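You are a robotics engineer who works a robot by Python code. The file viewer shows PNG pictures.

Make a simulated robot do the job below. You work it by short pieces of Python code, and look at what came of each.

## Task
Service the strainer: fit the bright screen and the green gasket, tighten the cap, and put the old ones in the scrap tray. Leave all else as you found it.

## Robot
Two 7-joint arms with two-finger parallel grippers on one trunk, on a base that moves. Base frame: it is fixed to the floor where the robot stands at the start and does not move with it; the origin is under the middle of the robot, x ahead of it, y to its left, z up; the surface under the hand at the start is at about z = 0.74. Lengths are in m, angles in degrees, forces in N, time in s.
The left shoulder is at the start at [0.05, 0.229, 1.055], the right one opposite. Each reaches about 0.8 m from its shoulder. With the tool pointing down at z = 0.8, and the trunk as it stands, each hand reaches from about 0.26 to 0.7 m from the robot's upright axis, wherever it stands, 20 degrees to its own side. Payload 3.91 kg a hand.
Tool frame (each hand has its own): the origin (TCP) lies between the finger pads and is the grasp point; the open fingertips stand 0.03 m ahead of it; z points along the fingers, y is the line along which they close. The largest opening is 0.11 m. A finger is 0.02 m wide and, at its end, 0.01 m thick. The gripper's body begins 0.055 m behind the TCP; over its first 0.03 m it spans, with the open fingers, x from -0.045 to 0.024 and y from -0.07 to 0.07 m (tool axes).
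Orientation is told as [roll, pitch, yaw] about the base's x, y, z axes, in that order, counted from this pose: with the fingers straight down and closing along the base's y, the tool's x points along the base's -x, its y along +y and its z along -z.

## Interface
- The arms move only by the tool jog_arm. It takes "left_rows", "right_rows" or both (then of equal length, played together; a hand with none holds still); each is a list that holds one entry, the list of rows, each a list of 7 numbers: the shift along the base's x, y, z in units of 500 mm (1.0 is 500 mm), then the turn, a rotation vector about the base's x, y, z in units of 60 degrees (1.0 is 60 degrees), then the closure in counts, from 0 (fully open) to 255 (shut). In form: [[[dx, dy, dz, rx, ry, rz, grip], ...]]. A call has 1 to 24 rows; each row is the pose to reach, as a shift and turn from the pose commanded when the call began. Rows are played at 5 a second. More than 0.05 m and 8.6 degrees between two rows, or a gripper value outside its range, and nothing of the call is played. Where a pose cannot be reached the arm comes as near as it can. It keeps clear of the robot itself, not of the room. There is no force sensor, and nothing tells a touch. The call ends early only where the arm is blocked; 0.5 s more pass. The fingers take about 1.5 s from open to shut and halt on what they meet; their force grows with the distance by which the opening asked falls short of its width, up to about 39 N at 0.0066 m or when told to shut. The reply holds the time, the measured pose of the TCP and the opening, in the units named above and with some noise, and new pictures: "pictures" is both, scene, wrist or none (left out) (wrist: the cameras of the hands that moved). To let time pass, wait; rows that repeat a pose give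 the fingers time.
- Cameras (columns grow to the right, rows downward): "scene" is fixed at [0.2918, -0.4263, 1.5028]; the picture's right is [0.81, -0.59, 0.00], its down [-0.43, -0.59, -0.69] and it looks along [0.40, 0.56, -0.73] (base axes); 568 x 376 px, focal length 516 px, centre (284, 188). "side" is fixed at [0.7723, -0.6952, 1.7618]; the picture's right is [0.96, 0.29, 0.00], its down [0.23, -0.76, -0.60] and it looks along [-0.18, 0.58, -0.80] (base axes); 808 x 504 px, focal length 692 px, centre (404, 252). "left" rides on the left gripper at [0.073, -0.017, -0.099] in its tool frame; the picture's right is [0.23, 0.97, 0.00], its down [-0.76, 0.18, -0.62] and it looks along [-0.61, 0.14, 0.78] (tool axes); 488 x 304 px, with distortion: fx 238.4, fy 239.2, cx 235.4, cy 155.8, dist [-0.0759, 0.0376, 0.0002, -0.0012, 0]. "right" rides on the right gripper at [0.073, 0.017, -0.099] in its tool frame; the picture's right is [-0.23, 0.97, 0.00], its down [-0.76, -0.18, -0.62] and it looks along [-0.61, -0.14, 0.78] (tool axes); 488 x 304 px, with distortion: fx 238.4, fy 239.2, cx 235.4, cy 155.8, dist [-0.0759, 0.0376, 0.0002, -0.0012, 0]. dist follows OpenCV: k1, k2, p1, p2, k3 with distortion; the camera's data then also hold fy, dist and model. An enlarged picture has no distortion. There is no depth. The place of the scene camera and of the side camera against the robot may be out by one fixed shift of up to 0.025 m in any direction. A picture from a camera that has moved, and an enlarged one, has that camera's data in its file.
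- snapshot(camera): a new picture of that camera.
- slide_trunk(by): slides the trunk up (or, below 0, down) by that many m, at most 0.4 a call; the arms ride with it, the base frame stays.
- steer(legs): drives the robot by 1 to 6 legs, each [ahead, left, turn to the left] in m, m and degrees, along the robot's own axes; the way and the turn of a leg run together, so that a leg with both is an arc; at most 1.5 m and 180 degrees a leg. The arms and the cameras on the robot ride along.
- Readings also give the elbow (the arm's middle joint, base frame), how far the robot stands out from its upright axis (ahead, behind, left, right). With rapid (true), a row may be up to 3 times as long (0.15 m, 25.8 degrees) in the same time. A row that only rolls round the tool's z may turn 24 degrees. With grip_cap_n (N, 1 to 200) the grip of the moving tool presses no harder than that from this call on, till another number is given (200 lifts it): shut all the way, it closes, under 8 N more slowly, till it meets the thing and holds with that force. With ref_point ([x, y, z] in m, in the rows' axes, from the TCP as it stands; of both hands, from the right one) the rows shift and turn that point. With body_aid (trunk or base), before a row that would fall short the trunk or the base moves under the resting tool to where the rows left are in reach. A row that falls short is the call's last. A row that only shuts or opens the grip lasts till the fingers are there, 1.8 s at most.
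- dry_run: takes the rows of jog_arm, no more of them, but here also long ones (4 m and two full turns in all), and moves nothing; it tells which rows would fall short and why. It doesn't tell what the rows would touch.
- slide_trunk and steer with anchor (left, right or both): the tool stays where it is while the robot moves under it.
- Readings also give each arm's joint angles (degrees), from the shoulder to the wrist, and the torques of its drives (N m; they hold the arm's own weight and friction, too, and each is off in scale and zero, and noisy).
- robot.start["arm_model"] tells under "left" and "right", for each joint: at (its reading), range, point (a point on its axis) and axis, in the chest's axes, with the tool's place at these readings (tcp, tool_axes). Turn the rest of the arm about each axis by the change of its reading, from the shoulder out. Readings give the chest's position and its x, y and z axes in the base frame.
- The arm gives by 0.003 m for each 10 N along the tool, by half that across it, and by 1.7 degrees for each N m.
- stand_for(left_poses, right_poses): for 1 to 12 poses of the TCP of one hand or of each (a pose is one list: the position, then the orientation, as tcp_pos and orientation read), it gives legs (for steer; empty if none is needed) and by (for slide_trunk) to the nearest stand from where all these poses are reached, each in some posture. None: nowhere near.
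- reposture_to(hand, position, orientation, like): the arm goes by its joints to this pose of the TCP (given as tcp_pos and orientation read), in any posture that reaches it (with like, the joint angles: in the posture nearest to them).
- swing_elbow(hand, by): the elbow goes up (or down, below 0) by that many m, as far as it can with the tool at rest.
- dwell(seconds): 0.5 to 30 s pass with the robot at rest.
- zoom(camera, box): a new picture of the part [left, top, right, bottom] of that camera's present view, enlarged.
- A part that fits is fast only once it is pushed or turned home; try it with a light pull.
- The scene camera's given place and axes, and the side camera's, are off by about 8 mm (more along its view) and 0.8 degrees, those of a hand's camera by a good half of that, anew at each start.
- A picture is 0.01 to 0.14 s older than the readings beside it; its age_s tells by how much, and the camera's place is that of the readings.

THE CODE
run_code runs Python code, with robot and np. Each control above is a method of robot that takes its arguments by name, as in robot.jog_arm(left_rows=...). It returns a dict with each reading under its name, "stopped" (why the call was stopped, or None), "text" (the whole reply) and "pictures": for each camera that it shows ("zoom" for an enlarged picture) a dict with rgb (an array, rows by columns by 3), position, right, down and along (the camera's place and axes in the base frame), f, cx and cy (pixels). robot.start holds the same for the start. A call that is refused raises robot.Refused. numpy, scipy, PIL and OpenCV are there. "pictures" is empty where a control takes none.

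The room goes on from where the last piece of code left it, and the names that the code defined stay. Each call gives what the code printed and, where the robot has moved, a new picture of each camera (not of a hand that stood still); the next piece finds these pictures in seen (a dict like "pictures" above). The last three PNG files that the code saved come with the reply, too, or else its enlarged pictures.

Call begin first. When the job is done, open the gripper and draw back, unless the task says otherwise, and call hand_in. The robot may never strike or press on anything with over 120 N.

Request:
begin()

```text
The code runs in /workdir/runs/start0.
time: 0.0
left_tcp_pos: [0.5402, 0.2173, 0.9303]
left_orientation: [0.0, 0.0, 0.0]
left_width: 0.1102
left_joint angles: [79.1, 33.6, -59.7, 79.5, 75.8, -111.7, 40.8]
left_joint torques: [19.83, 0.42, 6.15, 2.33, 0.05, -0.04, -0.02]
left_elbow: [0.3146, 0.3861, 1.0145]
right_tcp_pos: [0.375, -0.18, 0.9308]
right_orientation: [0.0, -0.1, 0.0]
right_width: 0.1099
right_joint angles: [71.7, 44.4, -55.3, 121.0, -90.4, 115.1, -107.4]
right_joint torques: [14.88, 1.89, 3.49, -0.21, 0.05, 0.02, 0.0]
right_elbow: [0.2772, -0.4323, 0.9934]
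trunk travel left (down, up): [-0.275, 0.228]
robot x, y, heading: [0.002, 0.0015, -0.0]
stands out: [0.588, 0.295, 0.46, 0.504]
chest position: [0.0003, -0.0001, 1.0551]
chest axes: [[1.0, 0.0, 0.0], [0.0, 1.0, 0.0], [0.0, 0.0, 1.0]]
at 0 s; pictures: scene, right, left, side
```

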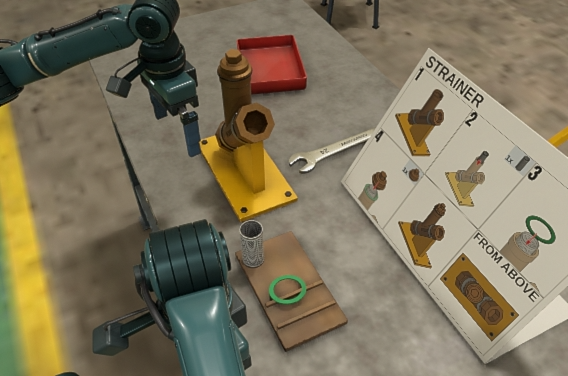

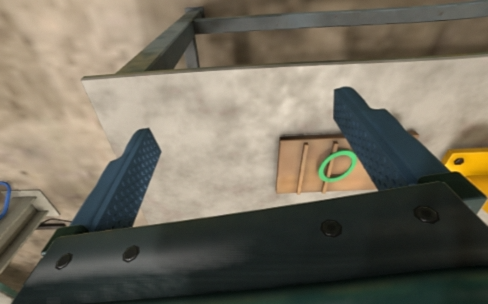

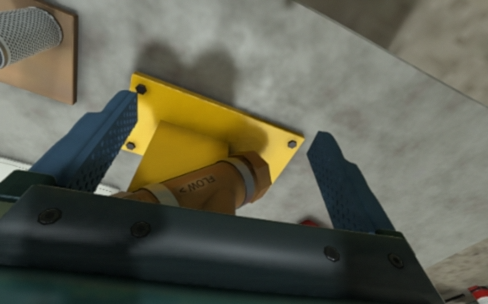

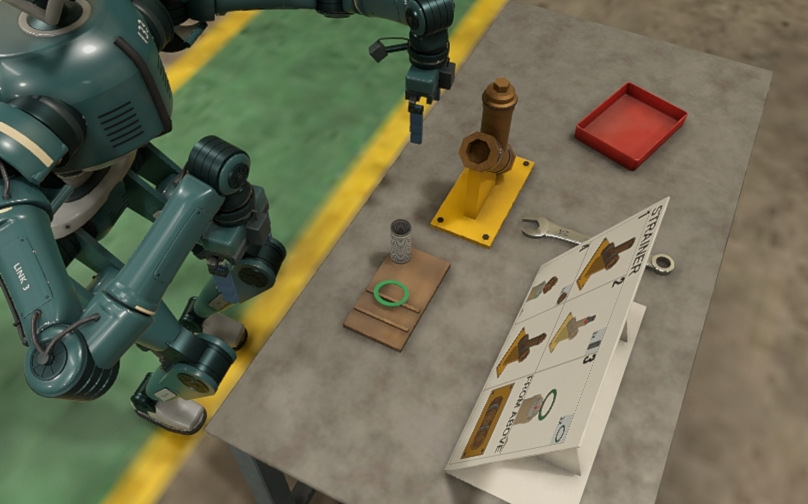

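```python
from PIL import Image
import json
def sv(r,name,key='zoom'):
    Image.fromarray(r['pictures'][key]['rgb']).save(name)
r=robot.zoom(camera='scene',box=[335,40,568,376]); sv(r,'a.png'); print(r['text'])
r=robot.zoom(camera='scene',box=[180,30,320,230]); sv(r,'b.png')
r=robot.zoom(camera='side',box=[410,60,560,260]); sv(r,'c.png')
print(robot.start.keys())
print(robot.start['arm_model'])
```

```text
1.12 times; it has an f, cx and cy of its own
dict_keys(['stopped', 'text', 'time', 'left_tcp_pos', 'left_orientation', 'left_width', 'left_joint angles', 'left_joint torques', 'left_elbow', 'right_tcp_pos', 'right_orientation', 'right_width', 'right_joint angles', 'right_joint torques', 'right_elbow', 'trunk travel left (down, up)', 'robot x, y, heading', 'stands out', 'chest position', 'chest axes', 'pictures', 'arm_model'])
{'left': {'at': [79.11, 33.56, -59.71, 79.53, 75.79, -111.71, 40.82], 'range': [[-66.0, 170.0], [-23.0, 147.0], [-147.0, 147.0], [2.0, 144.0], [-164.0, 164.0], [-115.0, 115.0], [-172.0, 172.0]], 'point': [[0.05, 0.1646, 0.0], [0.05, 0.229, 0.0], [0.1261, 0.2804, -0.0146], [0.3149, 0.386, -0.0407], [0.3965, 0.3412, -0.0098], [0.54, 0.2174, 0.0656], [0.54, 0.2174, 0.0106]], 'axis': [[0.0, -1.0, 0.0], [0.1889, 0.0, 0.982], [-0.8183, -0.5529, 0.1574], [0.1107, -0.4202, -0.9006], [-0.7034, 0.6071, -0.3697], [-0.6534, -0.757, 0.0003], [0.0004, 0.0001, 1.0]], 'slides': [False, False, False, False, False, False, False], 'tcp': [0.5399, 0.2174, -0.1244], 'tool_axes': [[-1.0, -0.0003, 0.0004], [-0.0003, 1.0, -0.0001], [-0.0004, -0.0001, -1.0]]}, 'right': {'at': [71.72, 44.38, -55.27, 121.04, -90.39, 115.13, -107.41], 'range': [[-66.0, 170.0], [-23.0, 147.0], [-147.0, 147.0], [2.0, 144.0], [-164.0, 164.0], [-115.0, 115.0], [-172.0, 172.0]], 'point': [[0.05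, -0.1646, 0.0], [0.05, -0.229, 0.0], [0.1131, -0.294, -0.0208], [0.2749, -0.4341, -0.0623], [0.32, -0.3571, -0.0216], [0.3752, -0.1808, 0.065], [0.3752, -0.1808, 0.01]], 'axis': [[0.0, -1.0, 0.0], [-0.3136, 0.0, -0.9496], [0.6787, -0.6994, -0.2241], [-0.1206, -0.4071, 0.9054], [0.2708, 0.864, 0.4246], [-0.9542, 0.2991, -0.0001], [0.0001, -0.0001, -1.0]], 'slides': [False, False, False, False, False, False, False], 'tcp': [0.3752, -0.1808, -0.125], 'tool_axes': [[-1.0, -0.0001, -0.0001], [-0.0001, 1.0, -0.0001], [0.0001, -0.0001, -1.0]]}}
at 0 s; pictures: a.png, b.png, c.png
```

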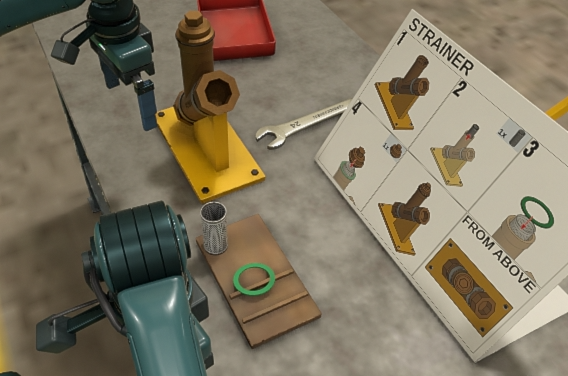

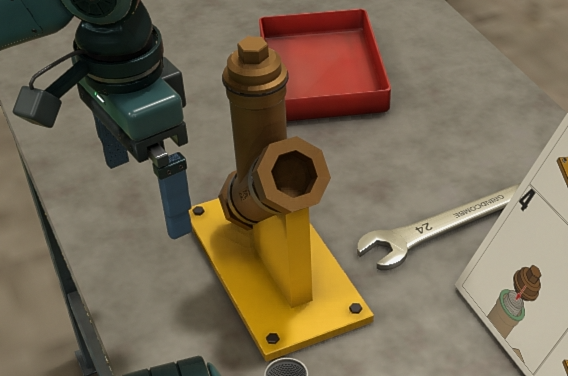

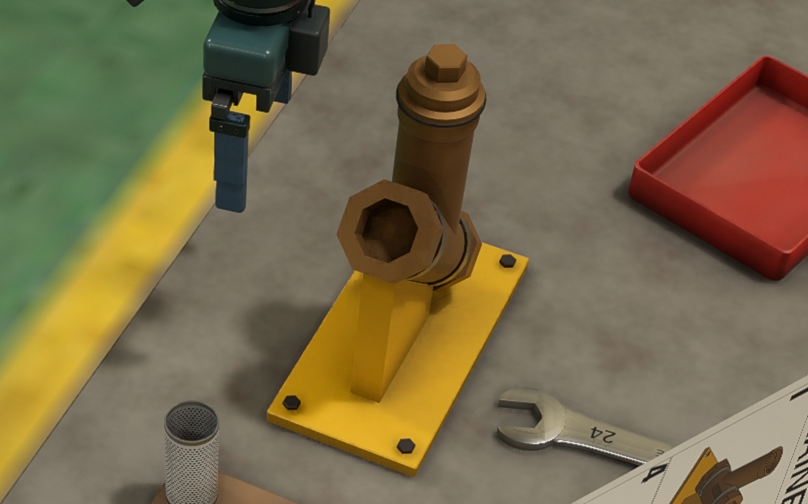

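```python
r=robot.zoom(camera='scene',box=[370,45,510,160]); sv(r,'a.png')
r=robot.zoom(camera='scene',box=[430,130,568,270]); sv(r,'b.png')
r=robot.zoom(camera='scene',box=[340,130,470,280]); sv(r,'c.png')
```

```text
at 0 s; pictures: a.png, b.png, c.png
```

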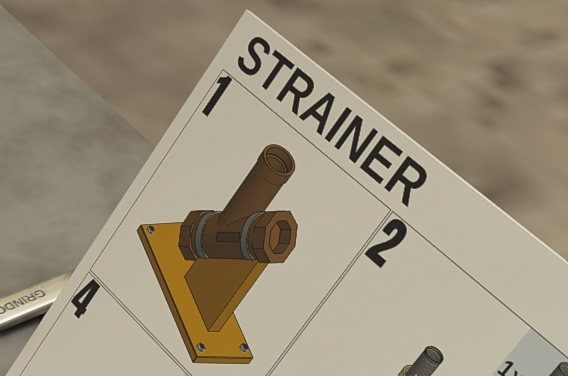

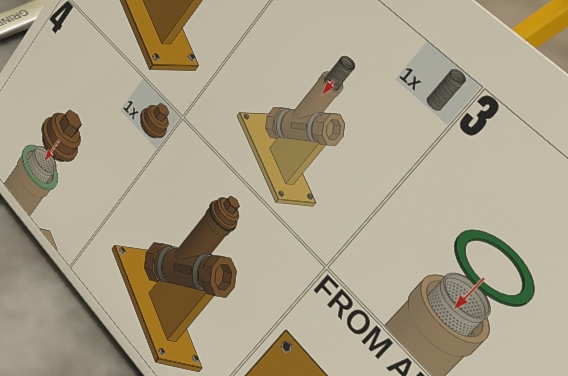

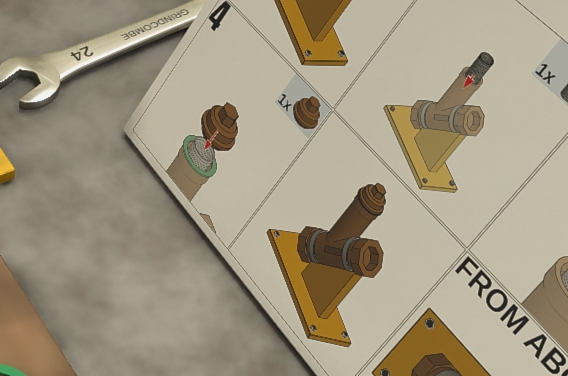

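```python
r=robot.zoom(camera='scene',box=[420,220,560,370]); sv(r,'a.png')
r=robot.zoom(camera='scene',box=[220,210,360,355]); sv(r,'b.png')
r=robot.zoom(camera='side',box=[330,205,470,360]); sv(r,'c.png')
```

```text
at 0 s; pictures: a.png, b.png, c.png
```

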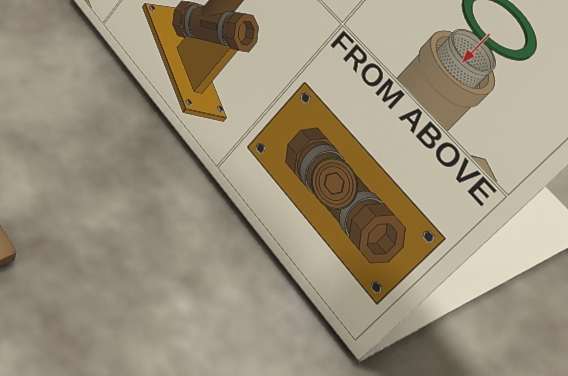

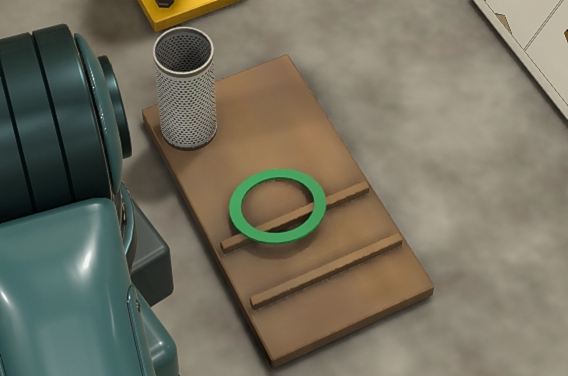

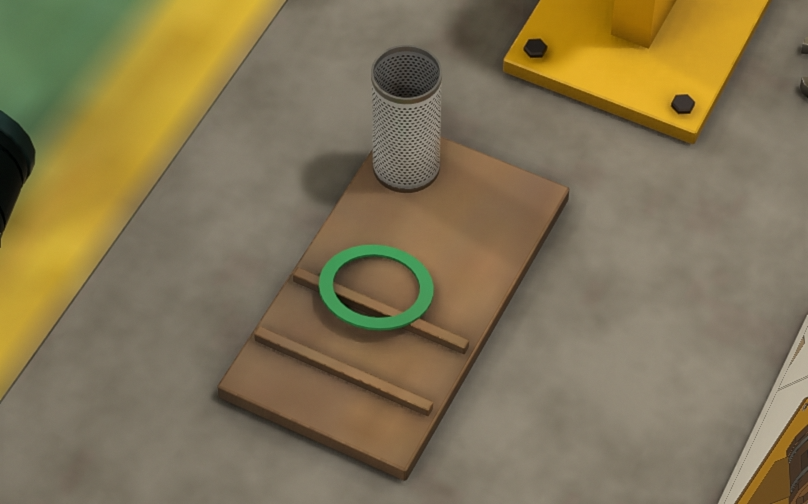

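```python
import cv2
from scipy.spatial.transform import Rotation as Rot
from scipy.optimize import least_squares
def cam(p): return {k:(np.array(v,float) if k in('position','right','down','along') else v) for k,v in p.items()}
def ray(p,u,v):
    f=p['f']; fy=p.get('fy',f) or f
    if p.get('dist') is not None:
        K=np.array([[f,0,p['cx']],[0,fy,p['cy']],[0,0,1]])
        x,y=cv2.undistortPoints(np.array([[[u,v]]],float),K,np.array(p['dist'],float))[0,0]
    else: x,y=(u-p['cx'])/f,(v-p['cy'])/fy
    d=x*np.array(p['right'])+y*np.array(p['down'])+np.array(p['along'])
    return np.array(p['position'],float),d/np.linalg.norm(d)
def proj(p,X):
    X=np.atleast_2d(X)-np.array(p['position'])
    x=X@np.array(p['right']);y=X@np.array(p['down']);z=X@np.array(p['along'])
    x=x/z;y=y/z
    f=p['f']; fy=p.get('fy',f) or f
    if p.get('dist') is not None:
        k1,k2,p1,p2,k3=p['dist']; r2=x*x+y*y; s=1+k1*r2+k2*r2*r2+k3*r2**3
        x,y=x*s+2*p1*x*y+p2*(r2+2*x*x), y*s+p1*(r2+2*y*y)+2*p2*x*y
    return np.stack([f*x+p['cx'],fy*y+p['cy']],1)
def tri(obs):
    A=np.zeros((3,3));b=np.zeros(3);R=[]
    for p,u,v in obs:
        o,d=ray(p,u,v);M=np.eye(3)-np.outer(d,d);A+=M;b+=M@o;R.append((o,M))
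    X=np.linalg.solve(A,b)
    return X,[round(float(np.linalg.norm(M@(X-o))),4) for o,M in R]
def onz(p,u,v,z):
    o,d=ray(p,u,v);return o+d*(z-o[2])/d[2]
def Z(camera,box,name=None):
    r=robot.zoom(camera=camera,box=[int(b) for b in box]); p=r['pictures']['zoom']
    if name: Image.fromarray(p['rgb']).save(name)
    return p
np.set_printoptions(precision=4,suppress=True)
S0=robot.start['pictures']
for k,p in S0.items(): print(k,{a:b for a,b in p.items() if a!='rgb'})
z1=Z('scene',[190,40,290,105],'a.png'); z2=Z('side',[435,65,565,145],'b.png')
for p in (z1,z2): print({a:b for a,b in p.items() if a!='rgb'})
```

```text
scene {'position': array([ 0.2918, -0.4263,  1.5028]), 'right': array([ 0.8106, -0.5856,  0.    ]), 'down': array([-0.4253, -0.5887, -0.6874]), 'along': array([ 0.4026,  0.5572, -0.7263]), 'f': 516.5, 'cx': 284.0, 'cy': 188.0, 'age_s': 0.034}
right {'position': array([ 0.3018, -0.1632,  1.0293]), 'right': array([ 0.2278,  0.9737, -0.    ]), 'down': array([ 0.7613, -0.1782,  0.6234]), 'along': array([ 0.607 , -0.142 , -0.7819]), 'f': 238.4, 'cx': 235.4, 'cy': 155.8, 'fy': 239.2, 'dist': array([-0.0759,  0.0376,  0.0002, -0.0012,  0.    ]), 'model': 'radial', 'age_s': 0.025}
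left {'position': array([0.4655, 0.1979, 1.0302]), 'right': array([-0.2262,  0.9741,  0.0001]), 'down': array([0.7623, 0.1769, 0.6226]), 'along': array([ 0.6064,  0.1409, -0.7826]), 'f': 238.4, 'cx': 235.4, 'cy': 155.8, 'fy': 239.2, 'dist': array([-0.0759,  0.0376,  0.0002, -0.0012,  0.    ]), 'model': 'radial', 'age_s': 0.031}
side {'position': array([ 0.7723, -0.6952,  1.7618]), 'right': array([0.9563, 0.2924, 0.    ]), 'down': array([ 0.2333, -0.763 , -0.6028]), 'along': array([-0.1762,  0.5765, -0.7979]), 'f': 692.4, 'cx': 404.0, 'cy': 252.0, 'age_s': 0.043}
{'position': array([ 0.2918, -0.4263,  1.5028]), 'right': array([ 0.8106, -0.5856,  0.    ]), 'down': array([-0.4253, -0.5887, -0.6874]), 'along': array([ 0.4026,  0.5572, -0.7263]), 'f': 2933.9, 'cx': 533.9, 'cy': 844.0, 'age_s': 0.034}
{'position': array([ 0.7723, -0.6952,  1.7618]), 'right': array([0.9563, 0.2924, 0.    ]), 'down': array([ 0.2333, -0.763 , -0.6028]), 'along': array([-0.1762,  0.5765, -0.7979]), 'f': 4303.3, 'cx': -192.7, 'cy': 1165.7, 'age_s': 0.043}
at 0 s; pictures: a.png, b.png
```

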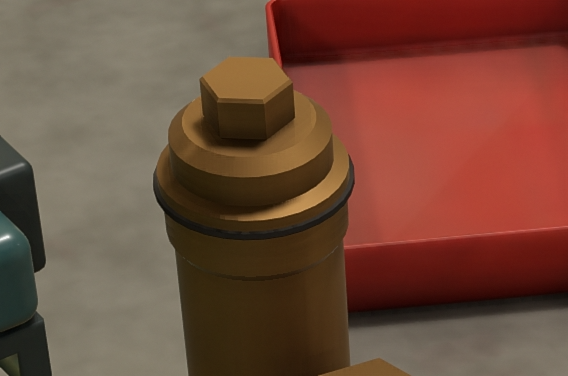

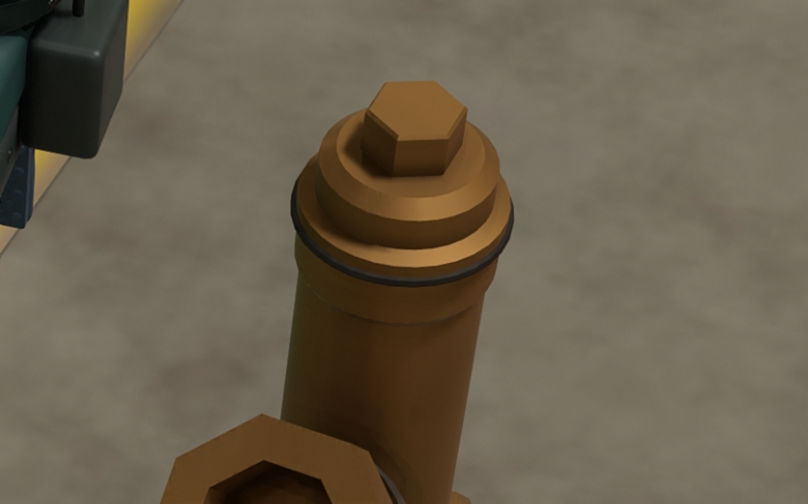

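```python
sc=S0['scene'];sd=S0['side']
print('hex top',tri([(z1,247,79),(z2,415,109)]))
print('gasket ctr',tri([(z1,254,184),(z2,402,214)]))
zA=Z('scene',[220,210,360,355]); zB=Z('side',[330,205,470,360])
print('screen top',tri([(zA,183,51),(zB,406,73)]))
print('screen bot',tri([(zA,189,128),(zB,406,166)]))
print('gasket',tri([(zA,278,206),(zB,376,287)]))
print('board c1',tri([(zA,289,56),(zB,568,189)]))
print('board c2',tri([(zA,434,289),(zB,404,473)]))
print('board c3',tri([(zA,272,361),(zB,218,388)]))
print('rail1 a',tri([(zA,224,244),(zB,296,271)]),tri([(zA,367,185),(zB,467,344)]))
print('rail2 a',tri([(zA,253,299),(zB,257,332)]),tri([(zA,400,238),(zB,431,406)]))
zC=Z('scene',[180,30,320,230]); zD=Z('side',[410,60,560,260])
print('bolt',tri([(zC,272,338),(zD,291,401)]),tri([(zC,355,308),(zD,405,445)]))
print('port',tri([(zC,293,173),(zD,387,230)]))
print('wrench throat',tri([(zC,391,246),(zD,541,414)]))
print('tray', tri([(sc,305,78),(sd,686,114)]),tri([(sc,293,36),(sd,629,82)]))
for n,(u,v) in dict(a=(629,82),b=(686,114),c=(634,161),d=(575,126)).items(): print(n,onz(sd,u,v,0.77))
for u,v in[(541,228),(662,263),(206,432),(772,72),(510,0)]: print(onz(sd,u,v,0.745))
for u,v in[(669,197),(446,471),(541,266)]: print(onz(sd,u,v,0.745))
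print('card', tri([(sc,429,49),(sd,669,197)]),tri([(sc,341,181),(sd,541,266)]),tri([(sc,485,364),(sd,446,471)]))
for p in (zA,zB): print(p['f'])
```

```text
hex top (array([0.6603, 0.2191, 1.0336]), [0.0077, 0.0077])
gasket ctr (array([0.6607, 0.2209, 0.9969]), [0.0077, 0.0077])
screen top (array([0.5512, 0.017 , 0.8559]), [0.0078, 0.0078])
screen bot (array([0.5513, 0.0169, 0.7751]), [0.0079, 0.0079])
gasket (array([ 0.5614, -0.068 ,  0.7808]), [0.0076, 0.0076])
board c1 (array([0.6403, 0.0269, 0.7757]), [0.0076, 0.0076])
board c2 (array([ 0.6069, -0.1644,  0.771 ]), [0.0072, 0.0072])
board c3 (array([ 0.501 , -0.1445,  0.7702]), [0.0075, 0.0075])
rail1 a (array([ 0.5184, -0.0713,  0.7821]), [0.0077, 0.0077]) (array([ 0.6167, -0.0874,  0.7794]), [0.0072, 0.0072])
rail2 a (array([ 0.5114, -0.1117,  0.781 ]), [0.0084, 0.0084]) (array([ 0.6096, -0.1282,  0.7786]), [0.0068, 0.0068])
bolt (array([0.5966, 0.1168, 0.7799]), [0.0081, 0.0081]) (array([0.6861, 0.1014, 0.7797]), [0.0083, 0.0083])
port (array([0.6474, 0.1433, 0.9449]), [0.0082, 0.0082])
wrench throat (array([0.7744, 0.1583, 0.776 ]), [0.0056, 0.0056])
tray (array([1.0061, 0.4897, 0.7566]), [0.0454, 0.0454]) (array([0.8673, 0.3472, 0.9564]), [0.0132, 0.0132])
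a [0.8902 0.6155 0.77  ]
b [1.0164 0.5452 0.77  ]
c [0.9252 0.3728 0.77  ]
d [0.7975 0.4398 0.77  ]
[0.7788 0.1695 0.745 ]
[1.0038 0.1527 0.745 ]
[ 0.3579 -0.3815  0.745 ]
[1.2027 0.78   0.745 ]
[0.5707 0.8848 0.745 ]
[1.0045 0.3202 0.745 ]
[ 0.7266 -0.3322  0.745 ]
[0.7946 0.0817 0.745 ]
card (array([0.9414, 0.0496, 1.0257]), [0.0069, 0.0069]) (array([0.7948, 0.0729, 0.7717]), [0.0093, 0.0093]) (array([ 0.7293, -0.3331,  0.7645]), [0.0061, 0.0061])
1339.4
2251.3
at 0 s; pictures: 014_zoom.png, 015_zoom.png, 016_zoom.png
```

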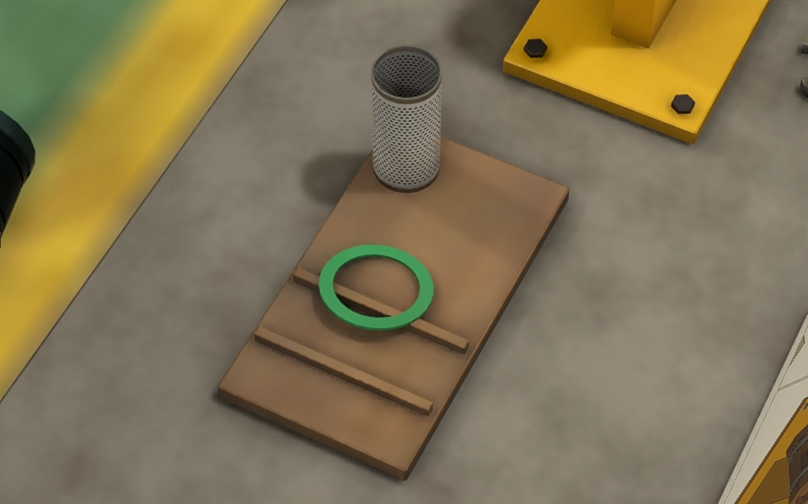

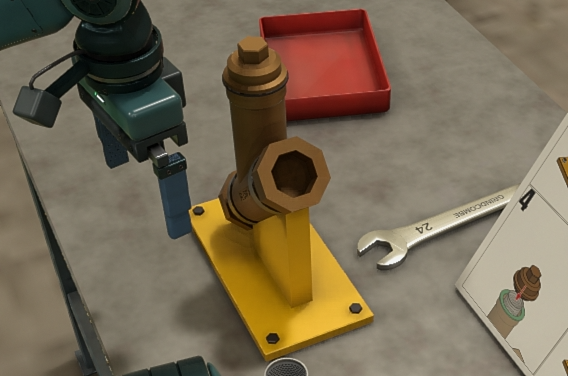

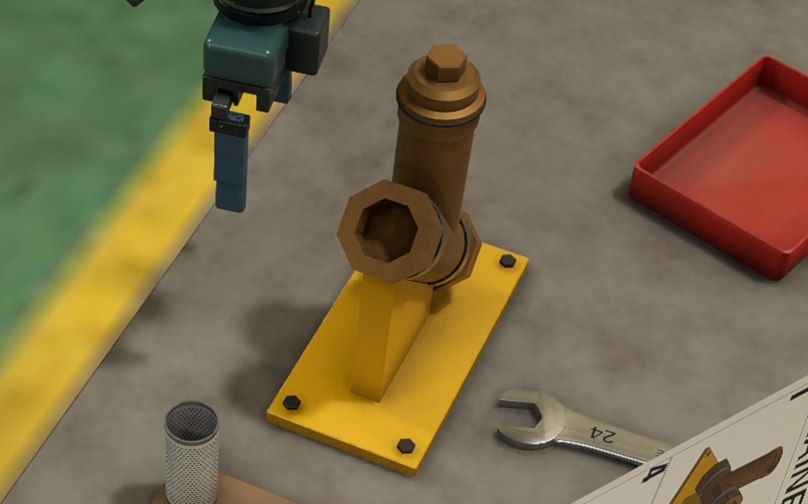

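```python
R0=np.diag([-1.,1,-1])
def Rof(o): return Rot.from_euler('xyz',o,degrees=True).as_matrix()@R0
def Oof(R): return Rot.from_matrix(R@R0.T).as_euler('xyz',degrees=True)
last=robot.start
GR={'left':0,'right':0}
CMD={}
def sync(r=None):
    r=r or last
    for h in('left','right'): CMD[h]=(np.array(r[h+'_tcp_pos'],float),Rof(r[h+'_orientation']))
def show(r,hs=('left','right')):
    for h in hs: print(h,np.array(r[h+'_tcp_pos']),np.array(r[h+'_orientation']),'w',r[h+'_width'],'q',np.array(r[h+'_joint angles']),'tq',np.array(r[h+'_joint torques']))
    if r.get('stopped'): print('STOPPED',r['stopped'])
r=robot.slide_trunk(by=0.2); last=r; print(r['text']); sync()
r=robot.snapshot(camera='left'); print(r.keys(), r['text'])
```

```text
time: 3.2
left_tcp_pos: [0.5398, 0.2174, 1.1308]
left_orientation: [0.0, 0.0, 0.0]
left_width: 0.1102
left_joint angles: [79.2, 33.6, -59.9, 79.6, 75.9, -111.6, 40.9]
left_joint torques: [20.8, 0.31, 5.54, 2.13, 0.18, -0.14, 0.05]
left_elbow: [0.3168, 0.3836, 1.2146]
right_tcp_pos: [0.3757, -0.1809, 1.1297]
right_orientation: [0.0, -0.1, 0.0]
right_width: 0.1099
right_joint angles: [71.7, 44.4, -55.3, 121.1, -90.4, 115.1, -107.4]
right_joint torques: [15.45, 1.57, 3.51, -0.17, 0.2, 0.04, 0.01]
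right_elbow: [0.2737, -0.4349, 1.1933]
trunk travel left (down, up): [-0.475, 0.028]
robot x, y, heading: [0.002, 0.0015, -0.0]
stands out: [0.588, 0.295, 0.46, 0.505]
chest position: [0.0013, 0.0006, 1.2558]
chest axes: [[1.0, 0.0, -0.0002], [0.0, 1.0, 0.0], [0.0002, 0.0, 1.0]]
dict_keys(['stopped', 'text', 'taken', 'pictures']) taken
at 3 s; pictures: scene, right, left, side
```

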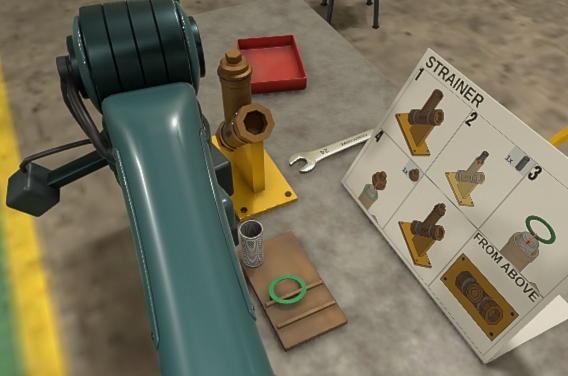

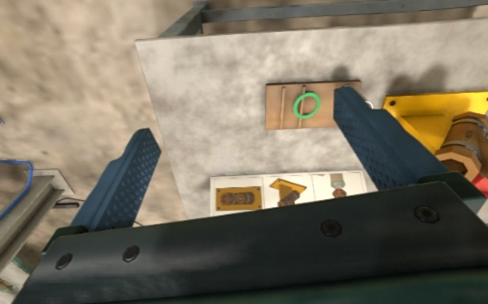

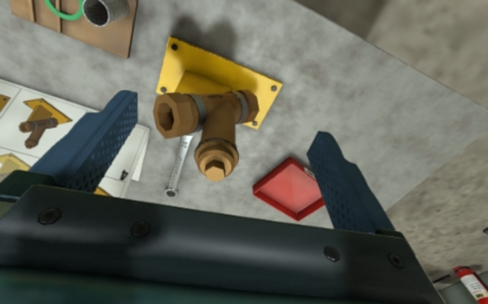

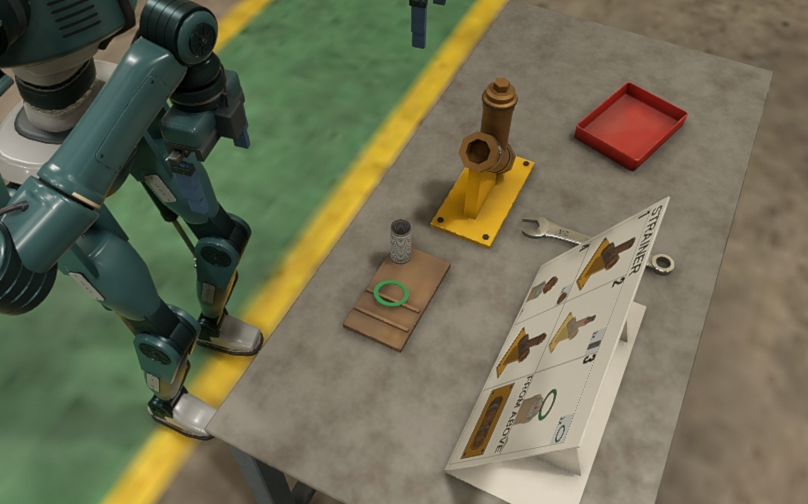

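```python
def mkrows(hand,wps,step=0.04,ang=7.5,rollang=None):
    p0,Ra=CMD[hand]; rows=[]; poses=[]; pp,RR=p0,Ra; g=GR[hand]
    for wp in wps:
        p1=pp if wp[0] is None else np.array(wp[0],float); R1=RR if wp[1] is None else wp[1]
        if len(wp)>2 and wp[2] is not None: g=wp[2]
        rv=Rot.from_matrix(R1@RR.T).as_rotvec()
        n=max(1,int(np.ceil(np.linalg.norm(p1-pp)/step-1e-9)),int(np.ceil(np.degrees(np.linalg.norm(rv))/ang-1e-9)))
        for i in range(1,n+1):
            t=i/n; poses.append((pp+(p1-pp)*t,Rot.from_rotvec(rv*t).as_matrix()@RR,g))
        pp,RR=p1,R1
    return poses
def rel(hand,poses):
    p0,Ra=CMD[hand]
    return [[*map(float,(p-p0)/0.5),*map(float,np.degrees(Rot.from_matrix(R@Ra.T).as_rotvec())/60),float(g)] for p,R,g in poses]
def play(hand,poses,quiet=False,chunk=18,**kw):
    global last
    for i in range(0,len(poses),chunk):
        ch=poses[i:i+chunk]
        r=robot.jog_arm(**{hand+'_rows':[rel(hand,ch)]},**kw); last=r
        GR[hand]=ch[-1][2]; CMD[hand]=(ch[-1][0].copy(),ch[-1][1].copy())
        e=np.array(r[hand+'_tcp_pos'])-CMD[hand][0]
        if r.get('stopped') or np.linalg.norm(e)>0.01:
            print('!!',r.get('stopped'),'err',e); print(r['text']); 
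            CMD[hand]=(np.array(r[hand+'_tcp_pos'],float),Rof(r[hand+'_orientation'])); raise RuntimeError('move stopped')
    if not quiet: show(r,(hand,))
    return r
def mv(hand,p=None,o=None,g=None,step=0.04,ang=7.5,**kw):
    R=None if o is None else (o if np.shape(o)==(3,3) else Rof(o))
    return play(hand,mkrows(hand,[(p,R,g)],step,ang),**kw)
def dry(hand,wps):
    ps=[]; 
    pp,RR=CMD[hand]
    for p,o in wps:
        pp=pp if p is None else np.array(p,float); RR=RR if o is None else (o if np.shape(o)==(3,3) else Rof(o)); ps.append((pp,RR,GR[hand]))
    r=robot.dry_run(**{hand+'_rows':[rel(hand,ps)]}); print(r['text']); return r
CMD['left']=(np.array([0.54,0.2173,1.1303]),Rof([0,0,0]))
CMD['right']=(np.array([0.3753,-0.1805,1.130]),Rof([0,0,0]))
dry('right',[([0.3,-0.38,1.0],None),([0.12,-0.45,0.85],None),([0.08,-0.42,0.72],None)]);
```

```text
every row is in reach
at 3 s; pictures: scene, side
```

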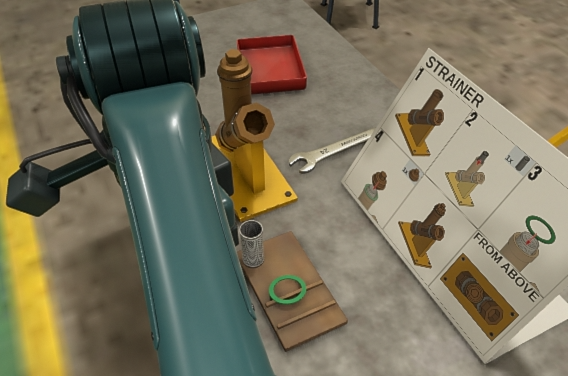

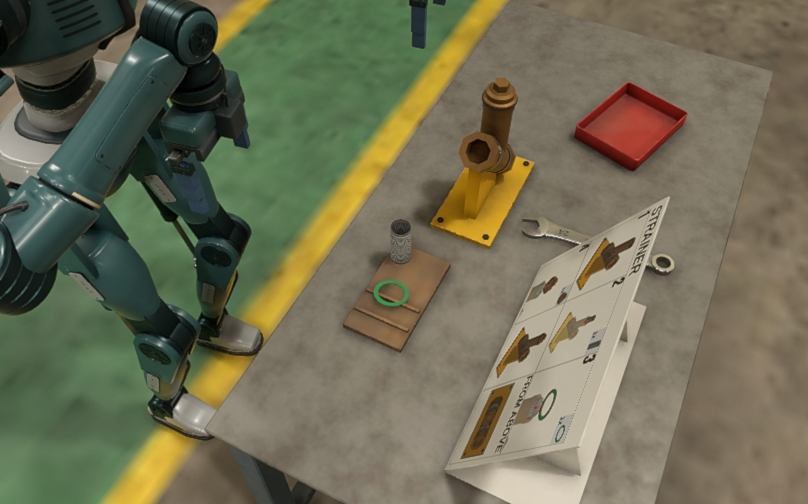

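```python
mv('right',[0.28,-0.38,1.0]); mv('right',[0.08,-0.45,0.88])
for poses in ([[0.66,0.22,1.0,0,0,0],[0.66,0.22,1.12,0,0,0],[0.55,0.017,0.82,0,0,0],[0.56,-0.07,0.78,0,0,0]],
              [[0.66,0.22,1.0,0,0,0],[0.66,0.22,1.12,0,0,0],[0.88,0.47,0.8,0,0,0]],
              [[0.66,0.22,1.0,0,0,0],[0.89,0.15,0.77,0,0,0]]):
    print(robot.stand_for(left_poses=poses)['text'])
print(last['text'])
```

```text
right [ 0.2785 -0.3772  1.0013] [ 0.  -0.1  0. ] w 0.1099 q [  55.2   97.1  -72.6  132.8  -98.9   74.6 -142.5] tq [6.2  7.88 3.4  0.48 0.01 0.05 0.05]
right [ 0.0807 -0.451   0.8779] [ 0.  -0.2  0. ] w 0.1099 q [  42.   116.  -113.4  130.7 -133.1   28.5 -143.9] tq [-2.34 10.61  1.24  1.73  0.18  0.05 -0.07]
legs: [[0.075, -0.075, 0.0], [0.0, 0.0, -30.0]]
by: 0.0
legs: [[0.15, 0.3, 0.0], [0.0, 0.0, -60.0]]
by: -0.2
legs: [[0.15, 0.15, 0.0], [0.0, 0.0, -60.0]]
by: -0.3
time: 7.2
left_tcp_pos: [0.5396, 0.2175, 1.1312]
left_orientation: [0.0, 0.0, 0.0]
left_width: 0.1102
left_joint angles: [79.1, 33.6, -59.9, 79.6, 75.9, -111.5, 40.9]
left_joint torques: [20.13, 0.63, 5.79, 2.45, 0.11, -0.04, 0.02]
left_elbow: [0.3144, 0.3869, 1.2113]
right_tcp_pos: [0.0807, -0.451, 0.8779]
right_orientation: [0.0, -0.2, 0.0]
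right_width: 0.1099
right_joint angles: [42.0, 116.0, -113.4, 130.7, -133.1, 28.5, -143.9]
right_joint torques: [-2.34, 10.61, 1.24, 1.73, 0.18, 0.05, -0.07]
right_elbow: [-0.0336, -0.5177, 1.3401]
right joints allow a turn about the tool's z of: [350.0, -70.0]
trunk travel left (down, up): [-0.475, 0.028]
robot x, y, heading: [0.002, 0.0015, -0.0]
stands out: [0.588, 0.295, 0.46, 0.577]
chest position: [0.0003, -0.0, 1.2555]
chest axes: [[1.0, 0.0, -0.0001], [0.0, 1.0, -0.0001], [0.0001, 0.0001, 1.0]]
at 7 s; pictures: scene, right, side
```

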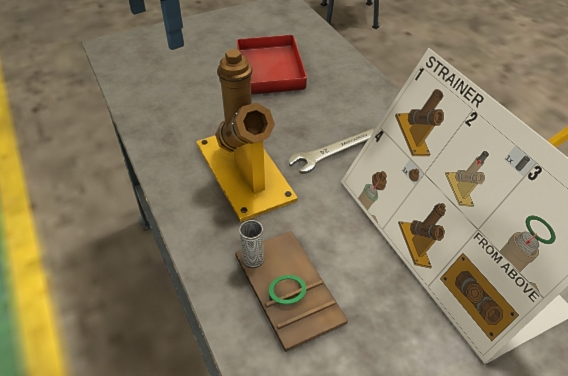

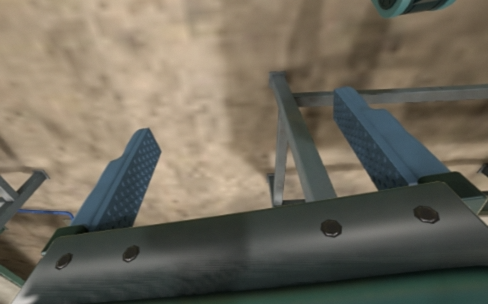

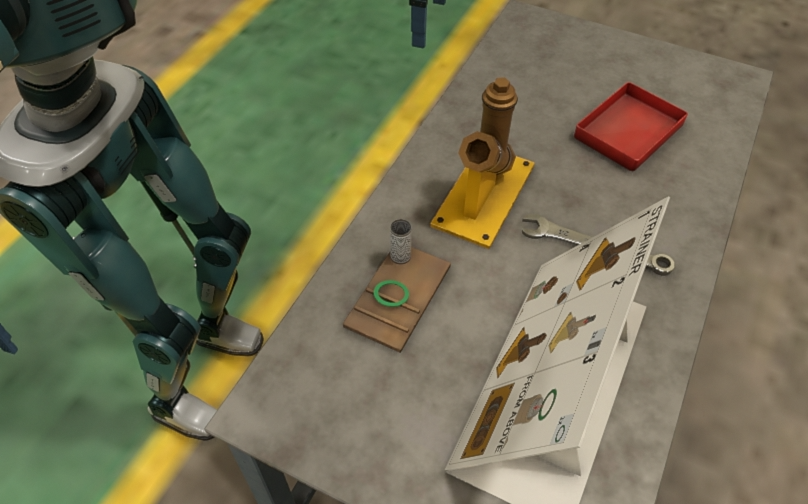

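```python
r=robot.steer(legs=[[0.15,0.0,0.0],[0,0,-10]],anchor='left'); last=r; print(r['text']); sync()
```

```text
time: 13.3
left_tcp_pos: [0.5387, 0.2172, 1.1305]
left_orientation: [0.0, 0.0, 0.0]
left_width: 0.1102
left_joint angles: [70.0, 48.4, -52.7, 116.3, 87.4, -115.4, 63.0]
left_joint torques: [14.81, 1.91, 5.36, 1.18, 0.07, -0.01, 0.02]
left_elbow: [0.3988, 0.4501, 1.1927]
right_tcp_pos: [0.2174, -0.4498, 0.879]
right_orientation: [0.0, -0.1, 0.0]
right_width: 0.1099
right_joint angles: [42.0, 116.0, -113.3, 130.7, -133.0, 28.6, -143.9]
right_joint torques: [-2.05, 11.39, 1.11, 1.18, 0.04, -0.03, -0.02]
right_elbow: [0.1043, -0.5141, 1.3379]
trunk travel left (down, up): [-0.476, 0.027]
robot x, y, heading: [0.1373, -0.0, 0.0]
stands out: [0.446, 0.295, 0.522, 0.577]
chest position: [0.1382, 0.0, 1.2554]
chest axes: [[1.0, 0.0, 0.0], [0.0, 1.0, 0.0], [0.0, 0.0, 1.0]]
stopped in leg 1: the robot was blocked (the scanner: something stands in the base's way); the commanded pose is now the measured one
at 13 s; pictures: scene, right, side
```

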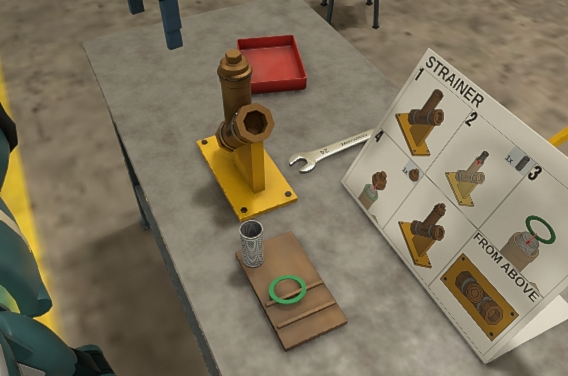

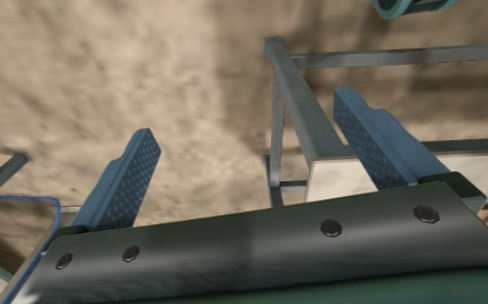

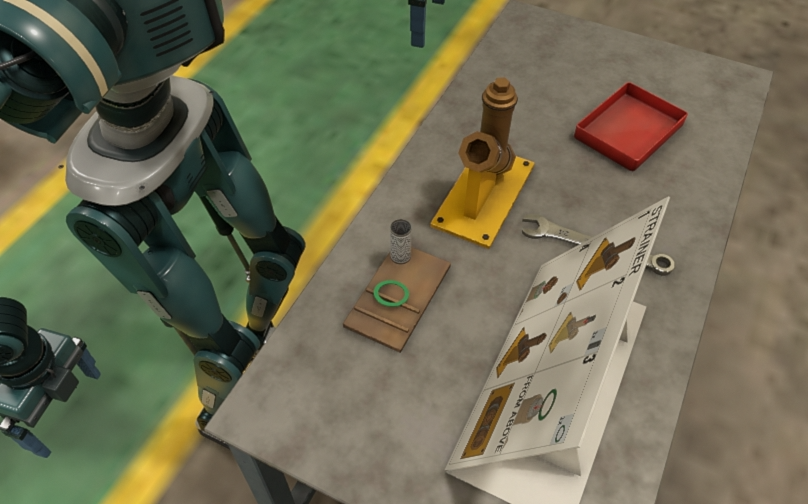

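```python
def ZP(camera,X,half,name=None,full=None):
    full=full or robot.snapshot(camera=camera)['pictures'][camera]
    u,v=proj(full,X)[0]; H,W=full['rgb'].shape[:2]
    hx=half; hy=half*H/W
    if not(0<u<W and 0<v<H): return None
    l,t=max(0,u-hx),max(0,v-hy); rr,b=min(W,u+hx),min(H,v+hy)
    return Z(camera,[l,t,rr,b],name)
p=robot.snapshot(camera='left')['pictures']['left']; Image.fromarray(p['rgb']).resize((976,608)).save('a.png')
for n,(u,v) in dict(b1=(174,46),b2=(163,90),b3=(274,88),b4=(255,124)).items(): print(n,onz(p,u,v,0.755))
zz=ZP('left',[0.655,0.22,1.0],45,'b.png'); print({a:b for a,b in zz.items() if a!='rgb'})
print({a:b for a,b in p.items() if a!='rgb'})
dry('left',[([0.66,0.10,1.12],[0,0,90]),([0.60,0.14,1.12],[0,0,45]),([0.60,0.32,1.12],[0,0,-45]),([0.66,0.34,1.12],[0,0,-90]),([0.7,0.3,1.12],[0,0,-130])]);
```

```text
b1 [0.6025 0.1117 0.755 ]
b2 [0.6962 0.096  0.755 ]
b3 [0.6391 0.3223 0.755 ]
b4 [0.7322 0.3076 0.755 ]
{'position': array([0.4652, 0.1985, 1.2298]), 'right': array([-0.2283,  0.9736,  0.0002]), 'down': array([0.7615, 0.1784, 0.6231]), 'along': array([ 0.6067,  0.1423, -0.7821]), 'f': 1287.7, 'cx': 344.1, 'cy': 136.8, 'age_s': 0.04}
{'position': array([0.4652, 0.1985, 1.2298]), 'right': array([-0.2283,  0.9736,  0.0002]), 'down': array([0.7615, 0.1784, 0.6231]), 'along': array([ 0.6067,  0.1423, -0.7821]), 'f': 238.4, 'cx': 235.4, 'cy': 155.8, 'fy': 239.2, 'dist': array([-0.0759,  0.0376,  0.0002, -0.0012,  0.    ]), 'model': 'radial', 'age_s': 0.04}
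every row is in reach
at 13 s; pictures: scene, side, a.png, b.png
```

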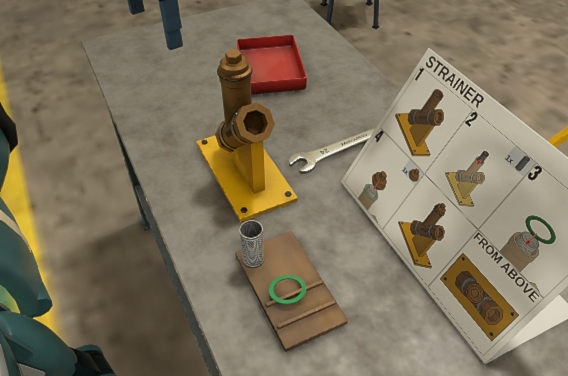

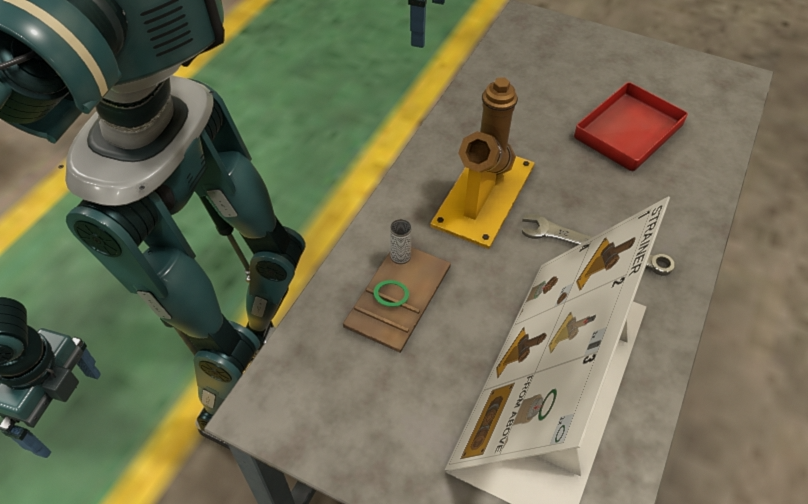

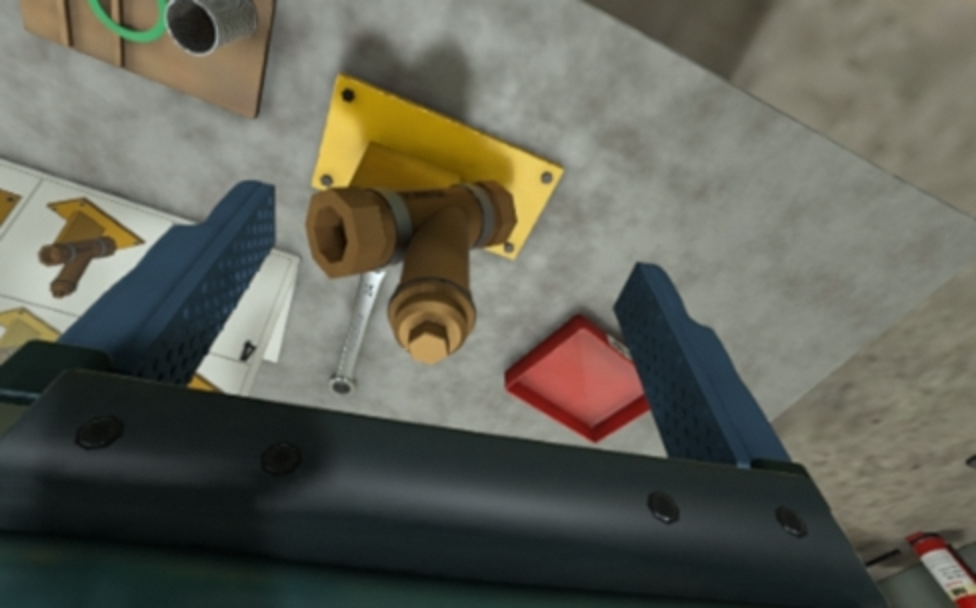

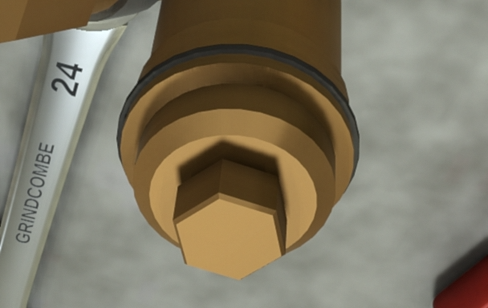

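```python
FE=dict(hex=np.array([0.661,0.218,1.012]),b1=np.array([0.6025,0.1117,0.755]),b2=np.array([0.6962,0.096,0.755]),b3=np.array([0.6391,0.3223,0.755]),b4=np.array([0.7322,0.3076,0.755]),gk=np.array([0.565,-0.07,0.76]))
VIEWS=[]
def meas(hand='left',n=4):
    global last
    P=[];O=[]
    for i in range(n):
        r=robot.dwell(seconds=0.5); last=r; P.append(r[hand+'_tcp_pos']); O.append(Rot.from_matrix(Rof(r[hand+'_orientation'])))
    return np.mean(P,0),Rot.concatenate(O).mean().as_matrix(),np.std(P,0)
def capture(feats=None):
    P,R,s=meas()
    full=robot.snapshot(camera='left')['pictures']['left']
    v=dict(P=P,R=R,cmd=CMD['left'],full=full,z={})
    for n in feats or FE:
        z=ZP('left',FE[n],41,full=full)
        if z is not None: v['z'][n]=z
    VIEWS.append(v); print(len(VIEWS)-1,P,Oof(R),s,P-CMD['left'][0],list(v['z']))
CMD['left']=(np.array([0.5387,0.2172,1.1305]),Rof([0,0,0]))
capture()
for p,o in [([0.61,0.15,1.12],[0,0,45]),([0.66,0.13,1.12],[0,0,90]),([0.62,0.20,1.10],[0,0,0]),([0.61,0.29,1.12],[0,0,-45]),([0.66,0.31,1.12],[0,0,-90]),([0.70,0.27,1.12],[0,0,-130])]:
    mv('left',p,o); capture()
def sheet(ims,name,cols=3):
    h=max(i.shape[0] for i in ims); w=max(i.shape[1] for i in ims); rows=(len(ims)+cols-1)//cols
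    A=np.zeros((rows*h,cols*w,3),np.uint8)
    for k,i in enumerate(ims): A[k//cols*h:k//cols*h+i.shape[0],k%cols*w:k%cols*w+i.shape[1]]=i
    Image.fromarray(A).save(name)
sheet([v['full']['rgb'] for v in VIEWS],'a.png'); sheet([v['z']['hex']['rgb'] for v in VIEWS],'b.png')
```

```text
0 [0.5387 0.2172 1.1306] [0. 0. 0.] [0. 0. 0.] [0.     0.     0.0001] ['hex', 'b1', 'b2', 'b3', 'b4']
left [0.6095 0.15   1.1199] [ 0.1  0.1 45.1] w 0.1102 q [  86.2   36.   -75.7   97.6   88.6 -102.4  106.1] tq [18.49  0.08  6.72  0.19  0.16 -0.07 -0.06]
1 [0.6096 0.1501 1.12  ] [ 0.   0.1 44.9] [0. 0. 0.] [-0.0004  0.0001  0.    ] ['hex', 'b1', 'b2', 'b3', 'b4']
left [0.6597 0.13   1.1195] [ 0.3 -0.1 90. ] w 0.1102 q [  86.4   27.5  -75.1   82.4   85.1 -102.8  144.1] tq [20.57  0.16  6.57  1.97 -0.02  0.08 -0.02]
2 [0.6594 0.1301 1.1195] [ 0.1 -0.2 89.8] [0.     0.0001 0.    ] [-0.0006  0.0001 -0.0005] ['hex', 'b1', 'b3', 'b4']
left [0.6185 0.2002 1.099 ] [ 0.1 -0.2 -0.1] w 0.1102 q [ 84.4  43.3 -77.   97.7  87.1 -99.5  53.6] tq [18.31  0.91  6.98  1.12  0.14 -0.04  0.02]
3 [0.6186 0.2005 1.1006] [ 0.1  -0.15  0.1 ] [0. 0. 0.] [-0.0014  0.0005  0.0006] ['hex', 'b1', 'b2', 'b3', 'b4']
left [0.6094 0.2898 1.1203] [ -0.2  -0.1 -45.1] w 0.1102 q [  84.8   55.5  -73.8   98.4   89.  -102.1   -2.8] tq [15.89  0.01  6.26  0.69  0.05 -0.08  0.07]
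4 [0.6097 0.2893 1.12  ] [ -0.1   0.1 -45. ] [0. 0. 0.] [-0.0003 -0.0007  0.    ] ['hex', 'b1', 'b2', 'b3', 'b4', 'gk']
left [0.6594 0.3097 1.1202] [ -0.1  -0.2 -90.1] w 0.1102 q [  87.2   49.9  -75.8   83.4   86.9 -101.8  -56.9] tq [17.48  0.52  6.27  1.41  0.01  0.1   0.01]
5 [0.6591 0.3098 1.1201] [ -0.2  -0.1 -89.9] [0. 0. 0.] [-0.0009 -0.0002  0.0001] ['hex', 'b1', 'b2', 'b3', 'b4', 'gk']
left [0.6992 0.2701 1.1196] [  -0.1    0.  -130.2] w 0.1102 q [  88.7   39.6  -77.7   72.6   85.5 -100.7  -97.9] tq [19.42 -0.39  5.83  1.65  0.01  0.12  0.07]
6 [0.699  0.2698 1.1194] [   0.     0.1 -130.1] [0. 0. 0.] [-0.001  -0.0002 -0.0006] ['hex', 'b1', 'b2', 'b3', 'gk']
at 39 s; pictures: scene, left, side, a.png, b.png
```

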